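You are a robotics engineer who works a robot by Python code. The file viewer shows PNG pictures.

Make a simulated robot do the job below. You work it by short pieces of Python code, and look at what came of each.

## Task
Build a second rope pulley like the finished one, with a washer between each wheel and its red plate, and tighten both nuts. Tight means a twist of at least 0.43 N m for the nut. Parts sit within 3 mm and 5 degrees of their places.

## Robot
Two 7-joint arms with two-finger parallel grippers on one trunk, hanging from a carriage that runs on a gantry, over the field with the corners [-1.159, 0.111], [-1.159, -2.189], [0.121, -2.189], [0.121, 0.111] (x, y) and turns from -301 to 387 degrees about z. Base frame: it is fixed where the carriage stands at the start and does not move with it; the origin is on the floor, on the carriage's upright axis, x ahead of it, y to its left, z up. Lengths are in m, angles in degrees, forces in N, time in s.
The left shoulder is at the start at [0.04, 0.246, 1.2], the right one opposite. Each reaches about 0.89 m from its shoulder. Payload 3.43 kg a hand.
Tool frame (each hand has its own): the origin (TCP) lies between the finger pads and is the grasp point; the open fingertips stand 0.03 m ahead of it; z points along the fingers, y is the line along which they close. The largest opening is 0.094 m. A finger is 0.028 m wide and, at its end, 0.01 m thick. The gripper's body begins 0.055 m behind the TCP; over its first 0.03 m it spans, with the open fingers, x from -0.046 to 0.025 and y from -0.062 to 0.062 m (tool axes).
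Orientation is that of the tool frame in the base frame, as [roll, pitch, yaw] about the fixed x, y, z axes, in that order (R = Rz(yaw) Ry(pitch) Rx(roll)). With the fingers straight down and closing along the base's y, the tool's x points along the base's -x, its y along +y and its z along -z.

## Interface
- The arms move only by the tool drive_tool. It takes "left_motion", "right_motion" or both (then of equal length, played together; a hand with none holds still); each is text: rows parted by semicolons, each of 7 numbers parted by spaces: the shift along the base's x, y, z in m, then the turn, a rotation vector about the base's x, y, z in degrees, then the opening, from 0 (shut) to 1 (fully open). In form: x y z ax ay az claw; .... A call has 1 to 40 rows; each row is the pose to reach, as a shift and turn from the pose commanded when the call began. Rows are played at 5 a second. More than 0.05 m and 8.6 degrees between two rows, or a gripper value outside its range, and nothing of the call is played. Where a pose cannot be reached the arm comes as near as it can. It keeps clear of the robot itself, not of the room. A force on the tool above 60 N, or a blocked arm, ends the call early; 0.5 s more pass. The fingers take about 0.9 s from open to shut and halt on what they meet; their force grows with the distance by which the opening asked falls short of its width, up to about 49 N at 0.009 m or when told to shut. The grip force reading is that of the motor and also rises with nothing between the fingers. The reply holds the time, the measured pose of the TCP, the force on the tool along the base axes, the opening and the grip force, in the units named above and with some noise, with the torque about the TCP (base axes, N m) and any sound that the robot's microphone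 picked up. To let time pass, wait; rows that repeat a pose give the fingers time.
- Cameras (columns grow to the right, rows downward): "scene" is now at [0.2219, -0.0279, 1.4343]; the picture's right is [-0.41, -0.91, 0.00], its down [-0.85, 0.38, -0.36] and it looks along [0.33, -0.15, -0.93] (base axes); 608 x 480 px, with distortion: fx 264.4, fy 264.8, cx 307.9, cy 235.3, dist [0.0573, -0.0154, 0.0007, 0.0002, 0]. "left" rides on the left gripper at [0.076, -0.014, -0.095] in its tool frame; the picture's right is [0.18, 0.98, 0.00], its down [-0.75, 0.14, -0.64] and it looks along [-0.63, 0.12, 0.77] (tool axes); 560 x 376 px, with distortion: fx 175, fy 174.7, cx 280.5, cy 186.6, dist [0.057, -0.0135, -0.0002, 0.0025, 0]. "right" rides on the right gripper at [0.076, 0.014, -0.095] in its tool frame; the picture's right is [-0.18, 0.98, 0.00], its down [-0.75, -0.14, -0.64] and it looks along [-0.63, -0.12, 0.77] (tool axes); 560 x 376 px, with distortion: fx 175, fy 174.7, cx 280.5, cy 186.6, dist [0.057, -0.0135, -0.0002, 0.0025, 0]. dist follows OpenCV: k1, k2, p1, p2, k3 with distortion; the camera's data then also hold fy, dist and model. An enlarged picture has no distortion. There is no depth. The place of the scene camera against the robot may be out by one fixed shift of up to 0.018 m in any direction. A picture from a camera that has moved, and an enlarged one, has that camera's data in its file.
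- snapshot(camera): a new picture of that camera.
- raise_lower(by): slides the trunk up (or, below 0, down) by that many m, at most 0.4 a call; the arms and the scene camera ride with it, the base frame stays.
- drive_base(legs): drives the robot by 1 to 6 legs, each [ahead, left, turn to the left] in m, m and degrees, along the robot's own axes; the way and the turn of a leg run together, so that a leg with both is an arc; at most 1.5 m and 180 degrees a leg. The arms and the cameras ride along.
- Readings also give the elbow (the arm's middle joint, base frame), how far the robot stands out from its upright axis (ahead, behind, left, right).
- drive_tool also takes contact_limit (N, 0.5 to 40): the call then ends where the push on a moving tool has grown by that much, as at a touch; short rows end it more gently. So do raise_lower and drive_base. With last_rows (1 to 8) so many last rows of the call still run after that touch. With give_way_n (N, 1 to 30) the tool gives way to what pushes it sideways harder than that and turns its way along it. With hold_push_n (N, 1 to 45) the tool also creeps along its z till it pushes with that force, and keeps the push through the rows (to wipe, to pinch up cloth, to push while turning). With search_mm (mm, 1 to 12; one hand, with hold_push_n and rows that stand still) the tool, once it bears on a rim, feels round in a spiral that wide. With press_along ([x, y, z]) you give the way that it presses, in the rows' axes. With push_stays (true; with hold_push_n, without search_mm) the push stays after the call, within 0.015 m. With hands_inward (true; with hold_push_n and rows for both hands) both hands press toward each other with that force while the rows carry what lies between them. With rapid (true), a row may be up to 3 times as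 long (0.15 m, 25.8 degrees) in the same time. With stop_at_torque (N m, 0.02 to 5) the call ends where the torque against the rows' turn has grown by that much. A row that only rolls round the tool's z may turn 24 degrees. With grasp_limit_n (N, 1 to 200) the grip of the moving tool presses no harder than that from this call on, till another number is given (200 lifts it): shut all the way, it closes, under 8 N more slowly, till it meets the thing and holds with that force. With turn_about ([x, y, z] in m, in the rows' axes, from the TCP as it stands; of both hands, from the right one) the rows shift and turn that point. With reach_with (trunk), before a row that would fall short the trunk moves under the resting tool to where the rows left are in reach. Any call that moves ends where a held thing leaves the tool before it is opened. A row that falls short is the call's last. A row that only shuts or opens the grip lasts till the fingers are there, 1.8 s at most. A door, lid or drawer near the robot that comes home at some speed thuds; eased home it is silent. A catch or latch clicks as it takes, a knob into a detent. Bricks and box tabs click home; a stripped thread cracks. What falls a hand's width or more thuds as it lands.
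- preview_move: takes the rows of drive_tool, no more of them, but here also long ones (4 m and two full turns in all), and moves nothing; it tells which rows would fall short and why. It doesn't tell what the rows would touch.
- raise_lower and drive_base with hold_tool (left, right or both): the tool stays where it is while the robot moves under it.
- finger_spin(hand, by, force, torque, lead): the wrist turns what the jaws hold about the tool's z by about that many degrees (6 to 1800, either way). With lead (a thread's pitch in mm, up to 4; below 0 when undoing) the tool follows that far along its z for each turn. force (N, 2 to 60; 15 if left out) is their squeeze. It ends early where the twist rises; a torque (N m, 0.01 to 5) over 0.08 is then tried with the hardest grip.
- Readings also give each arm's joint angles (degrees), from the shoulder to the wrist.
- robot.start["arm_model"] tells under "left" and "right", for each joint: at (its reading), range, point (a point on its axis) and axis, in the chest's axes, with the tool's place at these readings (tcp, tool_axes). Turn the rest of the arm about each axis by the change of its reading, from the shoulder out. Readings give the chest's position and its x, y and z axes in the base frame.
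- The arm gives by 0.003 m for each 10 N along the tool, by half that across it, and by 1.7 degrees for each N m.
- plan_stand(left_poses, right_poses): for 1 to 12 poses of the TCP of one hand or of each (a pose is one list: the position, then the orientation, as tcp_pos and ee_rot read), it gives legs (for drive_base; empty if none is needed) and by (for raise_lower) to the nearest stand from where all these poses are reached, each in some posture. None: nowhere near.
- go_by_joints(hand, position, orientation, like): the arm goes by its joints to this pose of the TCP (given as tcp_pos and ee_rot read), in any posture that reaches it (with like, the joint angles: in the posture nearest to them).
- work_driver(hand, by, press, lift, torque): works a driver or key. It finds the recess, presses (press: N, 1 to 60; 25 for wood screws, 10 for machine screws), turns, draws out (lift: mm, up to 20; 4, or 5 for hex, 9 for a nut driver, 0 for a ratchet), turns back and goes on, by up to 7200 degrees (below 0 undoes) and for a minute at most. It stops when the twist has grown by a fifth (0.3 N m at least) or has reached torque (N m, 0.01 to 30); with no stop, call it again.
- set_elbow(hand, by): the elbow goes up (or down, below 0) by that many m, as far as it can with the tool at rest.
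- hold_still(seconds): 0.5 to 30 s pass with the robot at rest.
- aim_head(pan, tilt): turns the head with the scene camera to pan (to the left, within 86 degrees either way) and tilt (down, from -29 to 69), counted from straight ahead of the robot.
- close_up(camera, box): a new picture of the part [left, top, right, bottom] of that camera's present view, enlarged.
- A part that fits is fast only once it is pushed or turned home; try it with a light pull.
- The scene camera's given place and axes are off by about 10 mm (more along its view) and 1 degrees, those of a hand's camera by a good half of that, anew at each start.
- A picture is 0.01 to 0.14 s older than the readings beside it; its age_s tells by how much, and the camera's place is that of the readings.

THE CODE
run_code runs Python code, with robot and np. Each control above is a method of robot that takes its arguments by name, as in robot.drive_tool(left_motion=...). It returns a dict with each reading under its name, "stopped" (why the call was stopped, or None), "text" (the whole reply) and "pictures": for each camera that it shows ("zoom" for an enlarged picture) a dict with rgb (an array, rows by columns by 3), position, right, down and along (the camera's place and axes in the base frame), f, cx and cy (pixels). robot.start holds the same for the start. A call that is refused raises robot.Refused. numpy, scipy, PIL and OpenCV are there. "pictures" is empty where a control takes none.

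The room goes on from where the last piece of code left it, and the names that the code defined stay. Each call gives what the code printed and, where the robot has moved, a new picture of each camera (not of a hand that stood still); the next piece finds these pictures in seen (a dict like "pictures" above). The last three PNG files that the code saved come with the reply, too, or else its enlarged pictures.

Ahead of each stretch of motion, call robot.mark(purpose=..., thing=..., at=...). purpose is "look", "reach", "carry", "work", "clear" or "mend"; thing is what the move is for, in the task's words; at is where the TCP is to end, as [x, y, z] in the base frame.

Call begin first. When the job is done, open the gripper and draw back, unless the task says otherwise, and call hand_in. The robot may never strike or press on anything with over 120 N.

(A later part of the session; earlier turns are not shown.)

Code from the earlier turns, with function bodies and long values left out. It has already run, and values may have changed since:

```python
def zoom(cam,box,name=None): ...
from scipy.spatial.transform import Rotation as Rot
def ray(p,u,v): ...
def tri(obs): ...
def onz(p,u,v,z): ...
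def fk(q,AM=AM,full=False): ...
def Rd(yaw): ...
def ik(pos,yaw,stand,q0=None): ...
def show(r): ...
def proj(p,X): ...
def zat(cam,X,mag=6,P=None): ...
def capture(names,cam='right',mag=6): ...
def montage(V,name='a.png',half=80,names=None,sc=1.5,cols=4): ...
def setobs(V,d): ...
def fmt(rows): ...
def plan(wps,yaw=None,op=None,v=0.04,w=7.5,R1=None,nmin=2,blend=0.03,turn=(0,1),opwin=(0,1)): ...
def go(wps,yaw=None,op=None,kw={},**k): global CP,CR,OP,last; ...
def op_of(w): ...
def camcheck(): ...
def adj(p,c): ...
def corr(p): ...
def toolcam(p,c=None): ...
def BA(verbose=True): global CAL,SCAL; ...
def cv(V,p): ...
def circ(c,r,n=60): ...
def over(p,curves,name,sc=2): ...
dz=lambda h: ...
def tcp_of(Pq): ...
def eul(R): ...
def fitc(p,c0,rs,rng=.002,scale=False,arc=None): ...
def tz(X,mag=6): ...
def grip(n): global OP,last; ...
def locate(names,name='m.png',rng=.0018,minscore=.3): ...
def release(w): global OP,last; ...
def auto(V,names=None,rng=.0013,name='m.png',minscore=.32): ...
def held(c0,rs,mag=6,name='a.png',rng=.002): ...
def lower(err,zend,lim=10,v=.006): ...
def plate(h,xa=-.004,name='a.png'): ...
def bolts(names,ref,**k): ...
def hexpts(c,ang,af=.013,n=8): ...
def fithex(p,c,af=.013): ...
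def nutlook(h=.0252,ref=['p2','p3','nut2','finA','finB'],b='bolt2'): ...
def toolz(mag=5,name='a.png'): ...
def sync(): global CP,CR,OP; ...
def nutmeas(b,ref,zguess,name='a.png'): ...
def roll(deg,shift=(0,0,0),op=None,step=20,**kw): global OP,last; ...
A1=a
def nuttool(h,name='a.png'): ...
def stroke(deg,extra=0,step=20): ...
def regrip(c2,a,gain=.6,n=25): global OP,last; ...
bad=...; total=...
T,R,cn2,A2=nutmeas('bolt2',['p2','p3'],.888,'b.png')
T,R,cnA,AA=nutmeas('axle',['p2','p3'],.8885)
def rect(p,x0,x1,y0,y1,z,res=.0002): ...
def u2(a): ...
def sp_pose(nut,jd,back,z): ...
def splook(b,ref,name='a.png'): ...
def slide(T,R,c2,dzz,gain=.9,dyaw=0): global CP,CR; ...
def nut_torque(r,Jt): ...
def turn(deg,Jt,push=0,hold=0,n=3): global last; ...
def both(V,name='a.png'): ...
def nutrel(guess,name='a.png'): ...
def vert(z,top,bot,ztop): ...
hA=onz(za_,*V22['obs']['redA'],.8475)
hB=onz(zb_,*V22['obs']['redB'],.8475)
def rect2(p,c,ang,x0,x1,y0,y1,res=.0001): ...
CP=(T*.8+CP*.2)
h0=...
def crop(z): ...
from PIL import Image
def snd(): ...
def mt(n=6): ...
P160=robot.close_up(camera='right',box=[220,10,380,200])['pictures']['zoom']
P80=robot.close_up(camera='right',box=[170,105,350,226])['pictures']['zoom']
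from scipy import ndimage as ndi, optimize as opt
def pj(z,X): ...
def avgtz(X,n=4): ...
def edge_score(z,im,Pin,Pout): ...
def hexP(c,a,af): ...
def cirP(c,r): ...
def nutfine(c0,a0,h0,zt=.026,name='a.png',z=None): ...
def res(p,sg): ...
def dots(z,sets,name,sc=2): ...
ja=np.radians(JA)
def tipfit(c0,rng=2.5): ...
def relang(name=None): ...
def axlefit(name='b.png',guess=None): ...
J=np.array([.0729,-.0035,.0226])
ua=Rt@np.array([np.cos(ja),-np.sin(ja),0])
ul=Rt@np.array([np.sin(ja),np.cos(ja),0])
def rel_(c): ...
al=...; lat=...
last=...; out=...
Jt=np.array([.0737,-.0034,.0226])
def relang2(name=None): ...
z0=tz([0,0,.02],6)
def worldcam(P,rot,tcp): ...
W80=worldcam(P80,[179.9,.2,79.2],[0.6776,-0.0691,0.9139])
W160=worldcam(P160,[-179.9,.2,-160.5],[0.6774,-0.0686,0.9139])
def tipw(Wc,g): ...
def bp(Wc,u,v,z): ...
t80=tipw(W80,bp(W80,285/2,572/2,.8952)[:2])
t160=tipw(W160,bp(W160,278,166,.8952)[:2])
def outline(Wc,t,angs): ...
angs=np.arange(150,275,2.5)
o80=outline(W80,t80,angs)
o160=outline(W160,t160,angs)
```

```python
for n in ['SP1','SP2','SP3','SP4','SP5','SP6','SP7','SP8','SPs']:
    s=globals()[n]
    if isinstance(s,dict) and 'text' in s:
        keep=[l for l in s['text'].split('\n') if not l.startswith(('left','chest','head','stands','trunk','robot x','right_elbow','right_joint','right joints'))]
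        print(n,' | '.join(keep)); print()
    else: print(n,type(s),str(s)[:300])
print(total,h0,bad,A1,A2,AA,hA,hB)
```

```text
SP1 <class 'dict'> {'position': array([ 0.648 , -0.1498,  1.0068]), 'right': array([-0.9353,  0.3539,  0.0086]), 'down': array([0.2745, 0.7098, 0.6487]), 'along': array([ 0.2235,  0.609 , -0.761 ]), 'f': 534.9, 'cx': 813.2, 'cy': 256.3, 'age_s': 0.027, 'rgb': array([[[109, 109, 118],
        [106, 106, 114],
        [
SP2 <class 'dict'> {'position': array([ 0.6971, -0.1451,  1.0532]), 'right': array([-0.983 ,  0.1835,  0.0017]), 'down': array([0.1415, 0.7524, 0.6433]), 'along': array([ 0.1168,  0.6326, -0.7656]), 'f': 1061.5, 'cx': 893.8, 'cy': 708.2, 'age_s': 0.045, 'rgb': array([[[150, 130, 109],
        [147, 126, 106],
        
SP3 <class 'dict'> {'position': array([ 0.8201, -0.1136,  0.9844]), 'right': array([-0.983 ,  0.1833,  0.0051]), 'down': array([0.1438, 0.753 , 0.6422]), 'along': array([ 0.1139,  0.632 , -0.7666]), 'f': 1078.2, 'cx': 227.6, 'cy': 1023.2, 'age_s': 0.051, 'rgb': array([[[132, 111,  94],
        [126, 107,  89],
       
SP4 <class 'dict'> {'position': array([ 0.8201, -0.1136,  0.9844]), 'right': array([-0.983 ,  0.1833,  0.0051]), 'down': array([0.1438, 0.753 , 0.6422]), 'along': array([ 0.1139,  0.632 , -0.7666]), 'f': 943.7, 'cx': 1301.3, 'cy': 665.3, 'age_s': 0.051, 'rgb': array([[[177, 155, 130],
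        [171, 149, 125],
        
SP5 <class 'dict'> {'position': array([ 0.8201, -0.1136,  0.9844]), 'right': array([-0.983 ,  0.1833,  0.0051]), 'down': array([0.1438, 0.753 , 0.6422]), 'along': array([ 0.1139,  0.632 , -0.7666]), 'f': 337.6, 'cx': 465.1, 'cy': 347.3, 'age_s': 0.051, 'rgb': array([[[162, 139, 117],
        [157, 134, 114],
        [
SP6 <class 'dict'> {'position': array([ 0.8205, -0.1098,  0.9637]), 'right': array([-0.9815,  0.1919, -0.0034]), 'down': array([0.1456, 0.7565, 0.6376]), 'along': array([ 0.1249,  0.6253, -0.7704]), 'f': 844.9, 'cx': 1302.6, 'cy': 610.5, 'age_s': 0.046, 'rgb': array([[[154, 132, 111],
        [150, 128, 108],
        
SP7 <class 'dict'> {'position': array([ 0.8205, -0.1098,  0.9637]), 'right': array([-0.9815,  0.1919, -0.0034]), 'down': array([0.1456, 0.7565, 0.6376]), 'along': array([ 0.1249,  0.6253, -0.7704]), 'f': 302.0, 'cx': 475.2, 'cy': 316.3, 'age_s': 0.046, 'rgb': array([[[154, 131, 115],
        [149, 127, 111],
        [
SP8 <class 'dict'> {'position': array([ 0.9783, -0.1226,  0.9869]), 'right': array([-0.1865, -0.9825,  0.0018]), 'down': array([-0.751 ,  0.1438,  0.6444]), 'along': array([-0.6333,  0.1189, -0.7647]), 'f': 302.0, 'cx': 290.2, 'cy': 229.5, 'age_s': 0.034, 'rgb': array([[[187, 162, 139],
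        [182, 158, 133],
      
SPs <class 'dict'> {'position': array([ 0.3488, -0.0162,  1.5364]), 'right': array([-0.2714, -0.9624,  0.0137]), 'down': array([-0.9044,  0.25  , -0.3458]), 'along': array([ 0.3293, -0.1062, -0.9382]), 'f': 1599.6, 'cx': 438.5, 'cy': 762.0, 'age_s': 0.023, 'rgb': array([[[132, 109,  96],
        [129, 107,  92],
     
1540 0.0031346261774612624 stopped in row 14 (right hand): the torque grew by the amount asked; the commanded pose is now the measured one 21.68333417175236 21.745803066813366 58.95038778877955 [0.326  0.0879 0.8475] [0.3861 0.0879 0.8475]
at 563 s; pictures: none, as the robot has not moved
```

```python
Rt=Rd(last['right_ee_rot'][2]); ua=Rt@np.array([np.cos(ja),-np.sin(ja),0])
robot.mark(purpose='clear',thing="nut of the axle",at=[float(v) for v in np.array(last['right_tcp_pos'])-ua*.026])
rows=[[*(ua*-s+np.array([0,0,s*.06])),0,0,0,0] for s in [.003,.007,.011,.016,.021,.026]]
last=robot.drive_tool(right_motion=fmt(rows),contact_limit=6); show(last); snd()
if not last['stopped']:
    sync(); OP=0
    robot.mark(purpose='carry',thing='spanner',at=[0.892,-0.108,0.872])
    go([[CP[0],CP[1]-.005,0.945],[0.892,-0.108,0.945],[0.892,-0.108,0.882]],yaw=-0.8)
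    z=tz([.03,0,.033],2.0); dots(z,[(cirP(J,.0065),'lime')],'a.png')
```

```text
{'clock': 564.9, 'stopped': None, 'tcp_pos': [0.5864, -0.1604, 0.9126], 'ee_rot': [180.0, 0.6, 67.6], 'ft_force': [-0.8, -0.7, -0.9], 'ft_torque': [0.03, 0.03, 0.0], 'gripper_width': 0.0127, 'finger_force': 48.8, 'joint angles': [81.9, 75.8, -106.6, 127.0, -71.7, -15.8, -53.9]}
   right joints allow a turn about the tool's z of : [220.0, -110.0]
{'clock': 568.2, 'stopped': None, 'tcp_pos': [0.8935, -0.1079, 0.882], 'ee_rot': [179.9, 0.5, -0.9], 'ft_force': [0.1, 0.0, -0.5], 'ft_torque': [-0.05, -0.03, 0.0], 'gripper_width': 0.0127, 'finger_force': 48.8, 'joint angles': [77.9, 49.2, -103.2, 39.8, -69.6, 12.1, -40.7]}
   right joints allow a turn about the tool's z of : [230.0, -150.0]
at 568 s; pictures: scene, right, a.png
```

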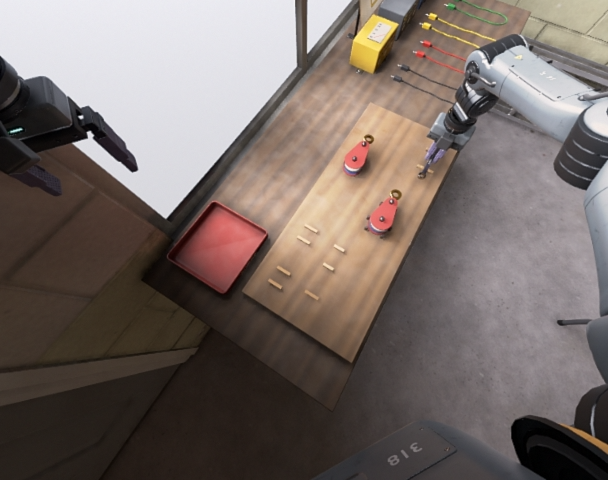

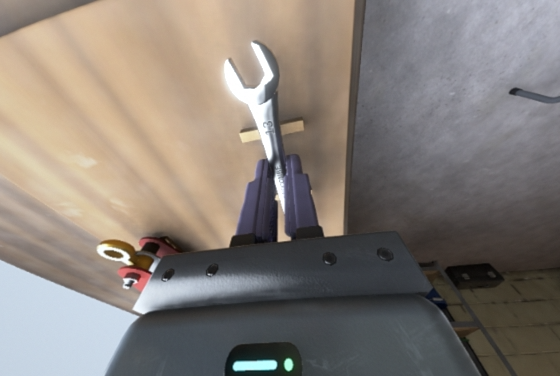

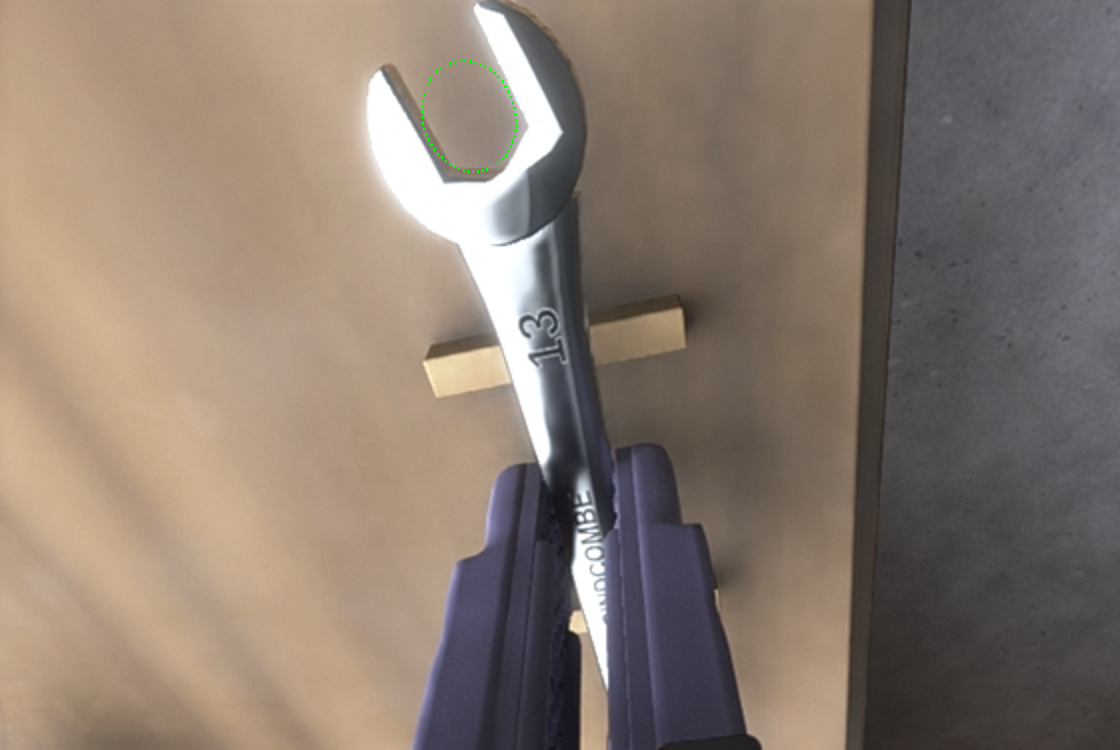

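```python
go([[0.892,-0.108,0.8700]],v=.003,kw=dict(contact_limit=2.5))
release(.030); snd()
robot.mark(purpose='clear',thing='spanner',at=[0.79,-0.27,0.93])
sync(); OP=op_of(.030)
go([[CP[0],CP[1],0.925],[0.79,-0.27,0.93]],yaw=20); snd()
```

```text
{'clock': 570.2, 'stopped': "stopped in row 6 (right hand): the force on the tool changed by as much as was asked; the commanded pose now lies on the row's line, as far along as the tool got", 'tcp_pos': [0.8936, -0.1098, 0.8718], 'ee_rot': [179.8, 0.6, -0.9], 'ft_force': [0.0, -0.3, -0.8], 'ft_torque': [-0.01, 0.07, 0.01], 'gripper_width': 0.0127, 'finger_force': 48.9, 'joint angles': [76.6, 48.4, -103.4, 38.5, -68.6, 12.7, -41.0]}
   right joints allow a turn about the tool's z of : [240.0, -150.0]
   stopped in row 6 (right hand) : the force on the tool changed by as much as was asked; the commanded pose now lies on the row's line, as far along as the tool got
{'clock': 570.9, 'stopped': None, 'tcp_pos': [0.8936, -0.1098, 0.8717], 'ee_rot': [179.8, 0.6, -0.9], 'ft_force': [-0.5, -0.4, 0.4], 'ft_torque': [0.01, 0.05, 0.0], 'gripper_width': 0.0297, 'finger_force': 0.0, 'joint angles': [76.6, 48.4, -103.4, 38.4, -68.6, 12.7, -41.0]}
   left_mean force : [0.03, 0.26, -0.16]
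   right_mean force : [0.05, 0.07, 0.19]
   right joints allow a turn about the tool's z of : [240.0, -150.0]
{'clock': 573.0, 'stopped': None, 'tcp_pos': [0.7887, -0.2695, 0.9307], 'ee_rot': [179.8, 0.4, 19.9], 'ft_force': [0.0, -0.3, -0.7], 'ft_torque': [-0.02, -0.01, -0.01], 'gripper_width': 0.0297, 'finger_force': 0.1, 'joint angles': [80.0, 89.7, -98.4, 95.8, -72.0, -1.9, -49.4]}
   right joints allow a turn about the tool's z of : [220.0, -120.0]
at 573 s; pictures: scene, right
```

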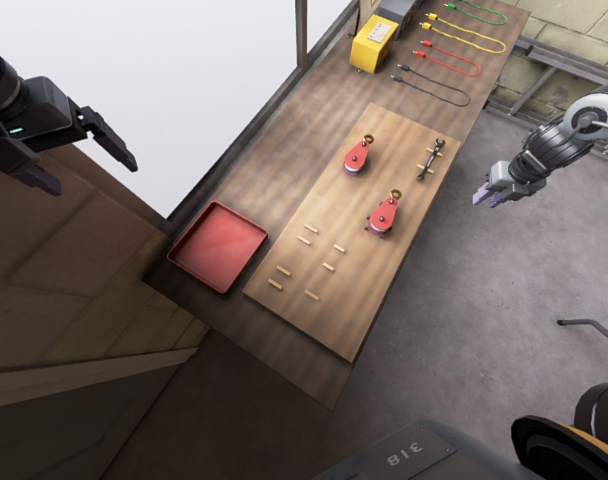

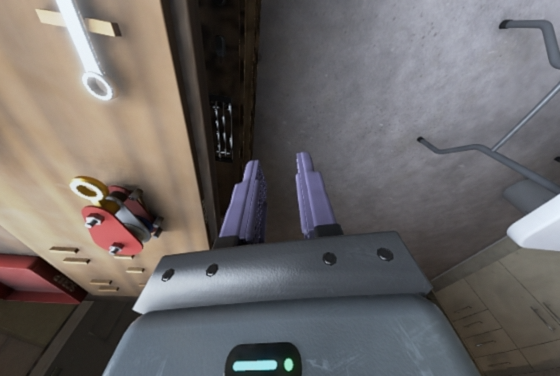

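```python
def avgz(cam,box,n=4):
    zs=[robot.close_up(camera=cam,box=box)['pictures']['zoom'] for _ in range(n)]
    Z=dict(zs[0]); Z['rgb']=np.mean([q['rgb'].astype(float) for q in zs],0); return Z
ZA=avgz('right',[48,168,186,261]); Image.fromarray(ZA['rgb'].astype(np.uint8)).resize((1120,752),Image.BICUBIC).save('a.png')
ZB=avgz('right',[62,172,155,234]); Image.fromarray(ZB['rgb'].astype(np.uint8)).resize((1120,752),Image.BICUBIC).save('b.png')
ZS=avgz('scene',[310,122,466,245]); Image.fromarray(ZS['rgb'].astype(np.uint8)).resize((1216,960),Image.BICUBIC).save('c.png')
```

```text
at 573 s; pictures: a.png, b.png, c.png
```

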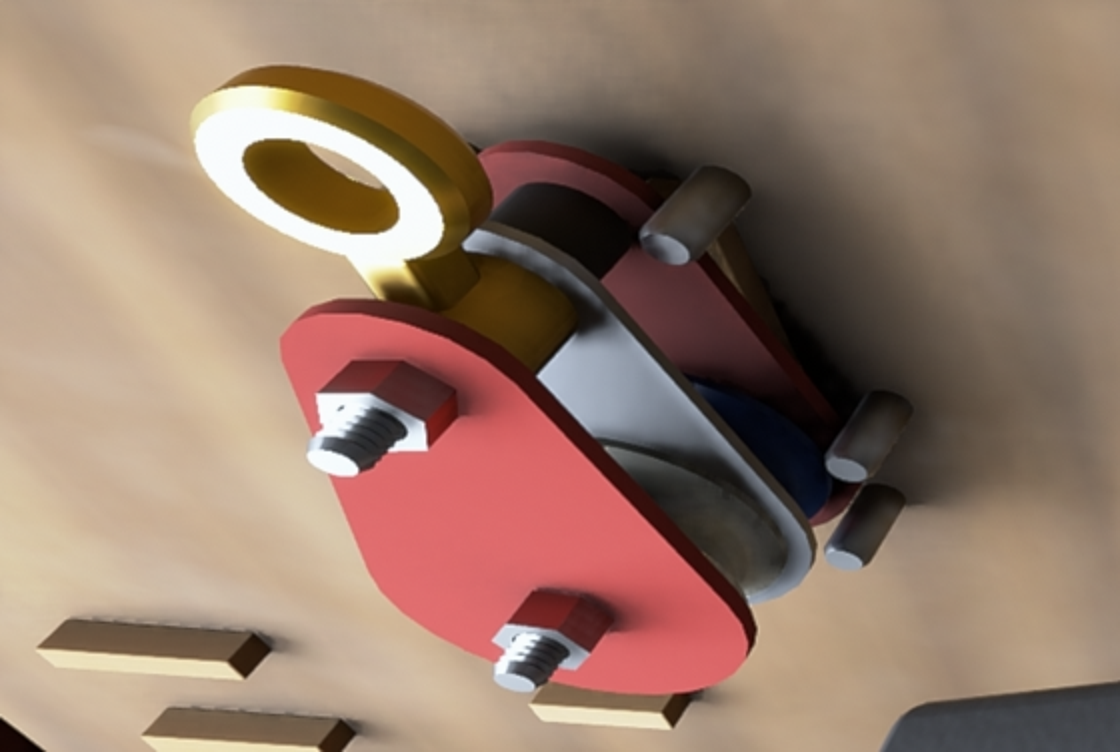

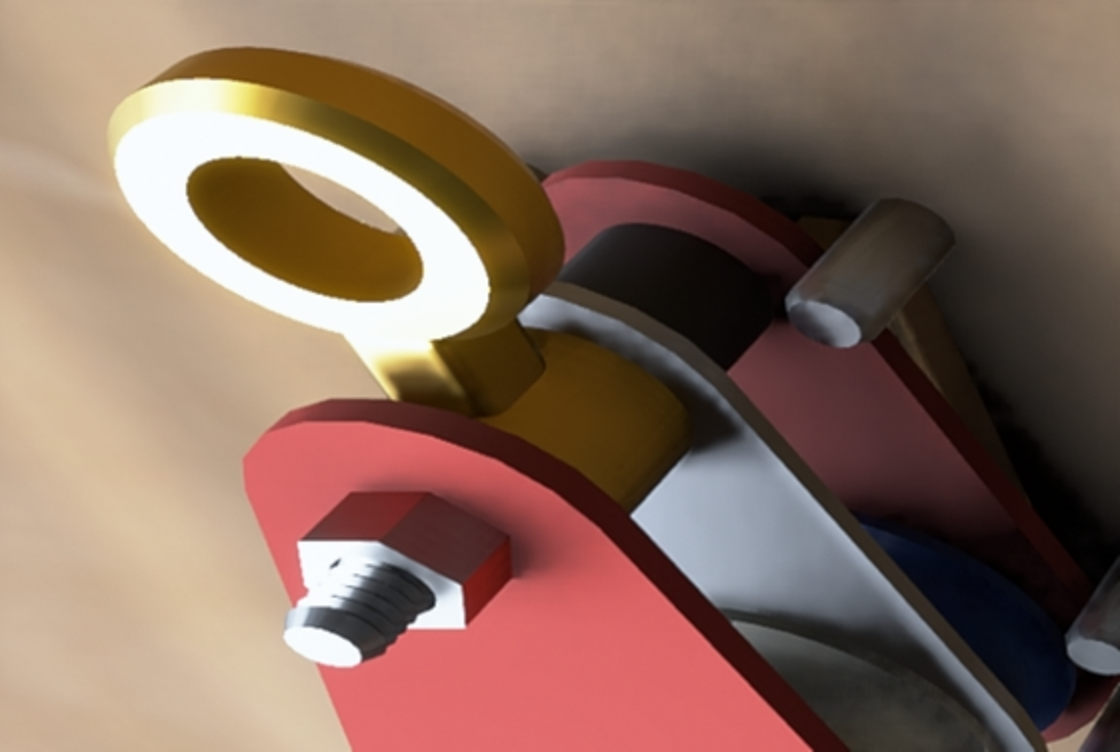

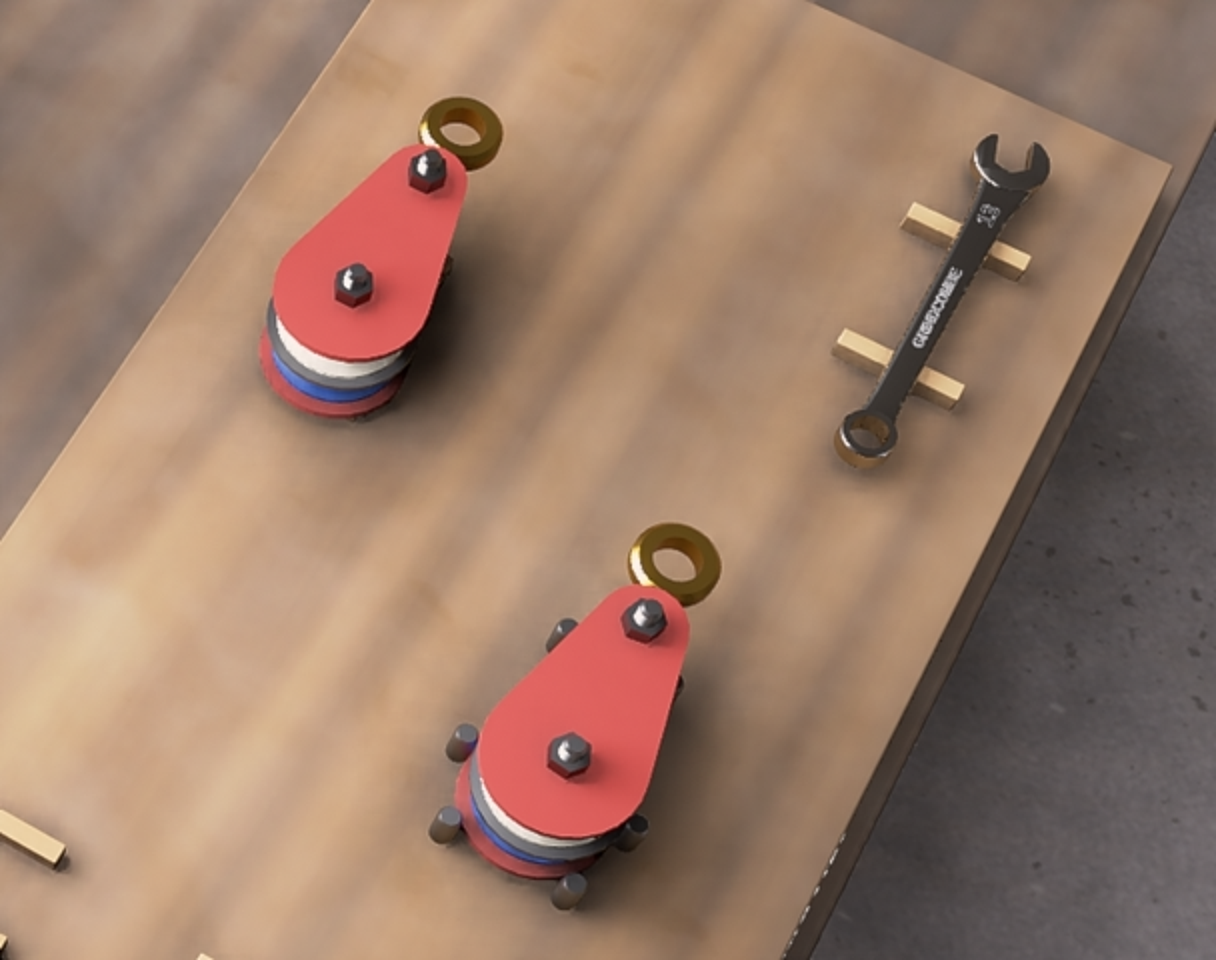

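```python
def bpz(Z,uv,z): return bp(Z,uv[0]/2-.25,uv[1]/2-.25,z)
def ang(v): return np.degrees(np.arctan2(v[1],v[0]))
for zr in (.8735,.875,.8765):
    o=[]
    for nm,Z,a_,b_,r_ in (('model',ZS,(355,271),(431,156),(462,123)),('mine',ZS,(573,741),(649,606),(676,557)),('mine hand',ZA,(514,681),(333,462),(320,186))):
        A_,B_,R_=bpz(Z,a_,.8952),bpz(Z,b_,.8952),bpz(Z,r_,zr)
        o.append('%s line %.1f eye %.1f len %.1f/%.1f'%(nm,ang(B_-A_),ang(R_-B_)-ang(B_-A_),np.linalg.norm(B_-A_)*1e3,np.linalg.norm((R_-B_)[:2])*1e3))
    print(zr,' | '.join(o))
```

```text
0.8735 model line -0.9 eye 2.4 len 62.0/39.7 | mine line -1.1 eye -0.3 len 60.5/37.7 | mine hand line -0.1 eye 2.7 len 60.9/34.3
0.875 model line -0.9 eye 2.0 len 62.0/38.4 | mine line -1.1 eye -0.3 len 60.5/36.6 | mine hand line -0.1 eye -0.4 len 60.9/35.9
0.8765 model line -0.9 eye 1.6 len 62.0/37.0 | mine line -1.1 eye -0.3 len 60.5/35.6 | mine hand line -0.1 eye -3.3 len 60.9/37.7
at 573 s; pictures: none, as the robot has not moved
```

```python
robot.mark(purpose='clear',thing='rope pulley',at=[0.75,-0.30,1.0])
go([[0.75,-0.30,1.0]],op=1.0); snd()
```

```text
{'clock': 574.2, 'stopped': None, 'tcp_pos': [0.7498, -0.2994, 1.0013], 'ee_rot': [179.8, 0.7, 20.3], 'ft_force': [1.1, -0.4, 0.6], 'ft_torque': [-0.04, 0.02, 0.02], 'gripper_width': 0.0935, 'finger_force': 0.0, 'joint angles': [83.8, 99.9, -90.3, 109.1, -84.1, -0.8, -46.4]}
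   right joints allow a turn about the tool's z of : [210.0, -120.0]
at 574 s; pictures: scene, right
```

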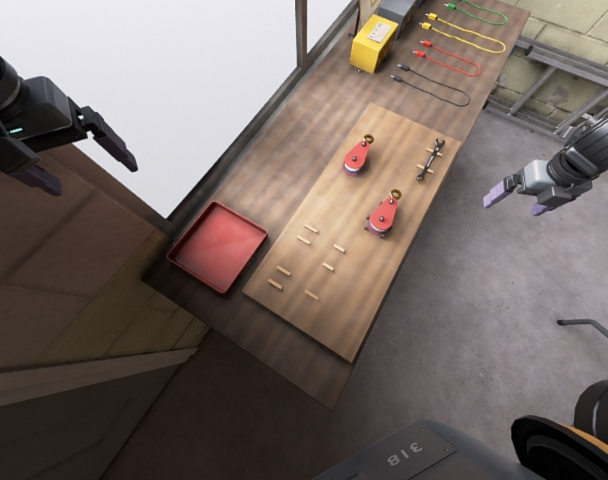

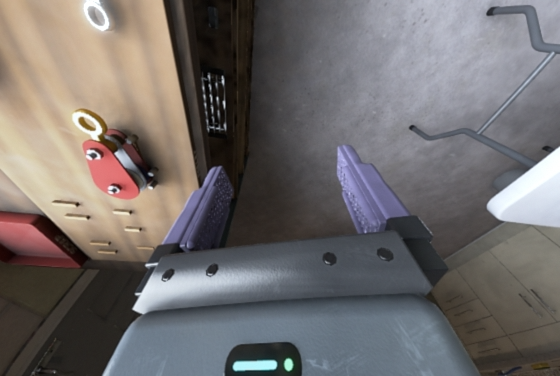

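Request:
hand_in()

```text
Handed in.
```

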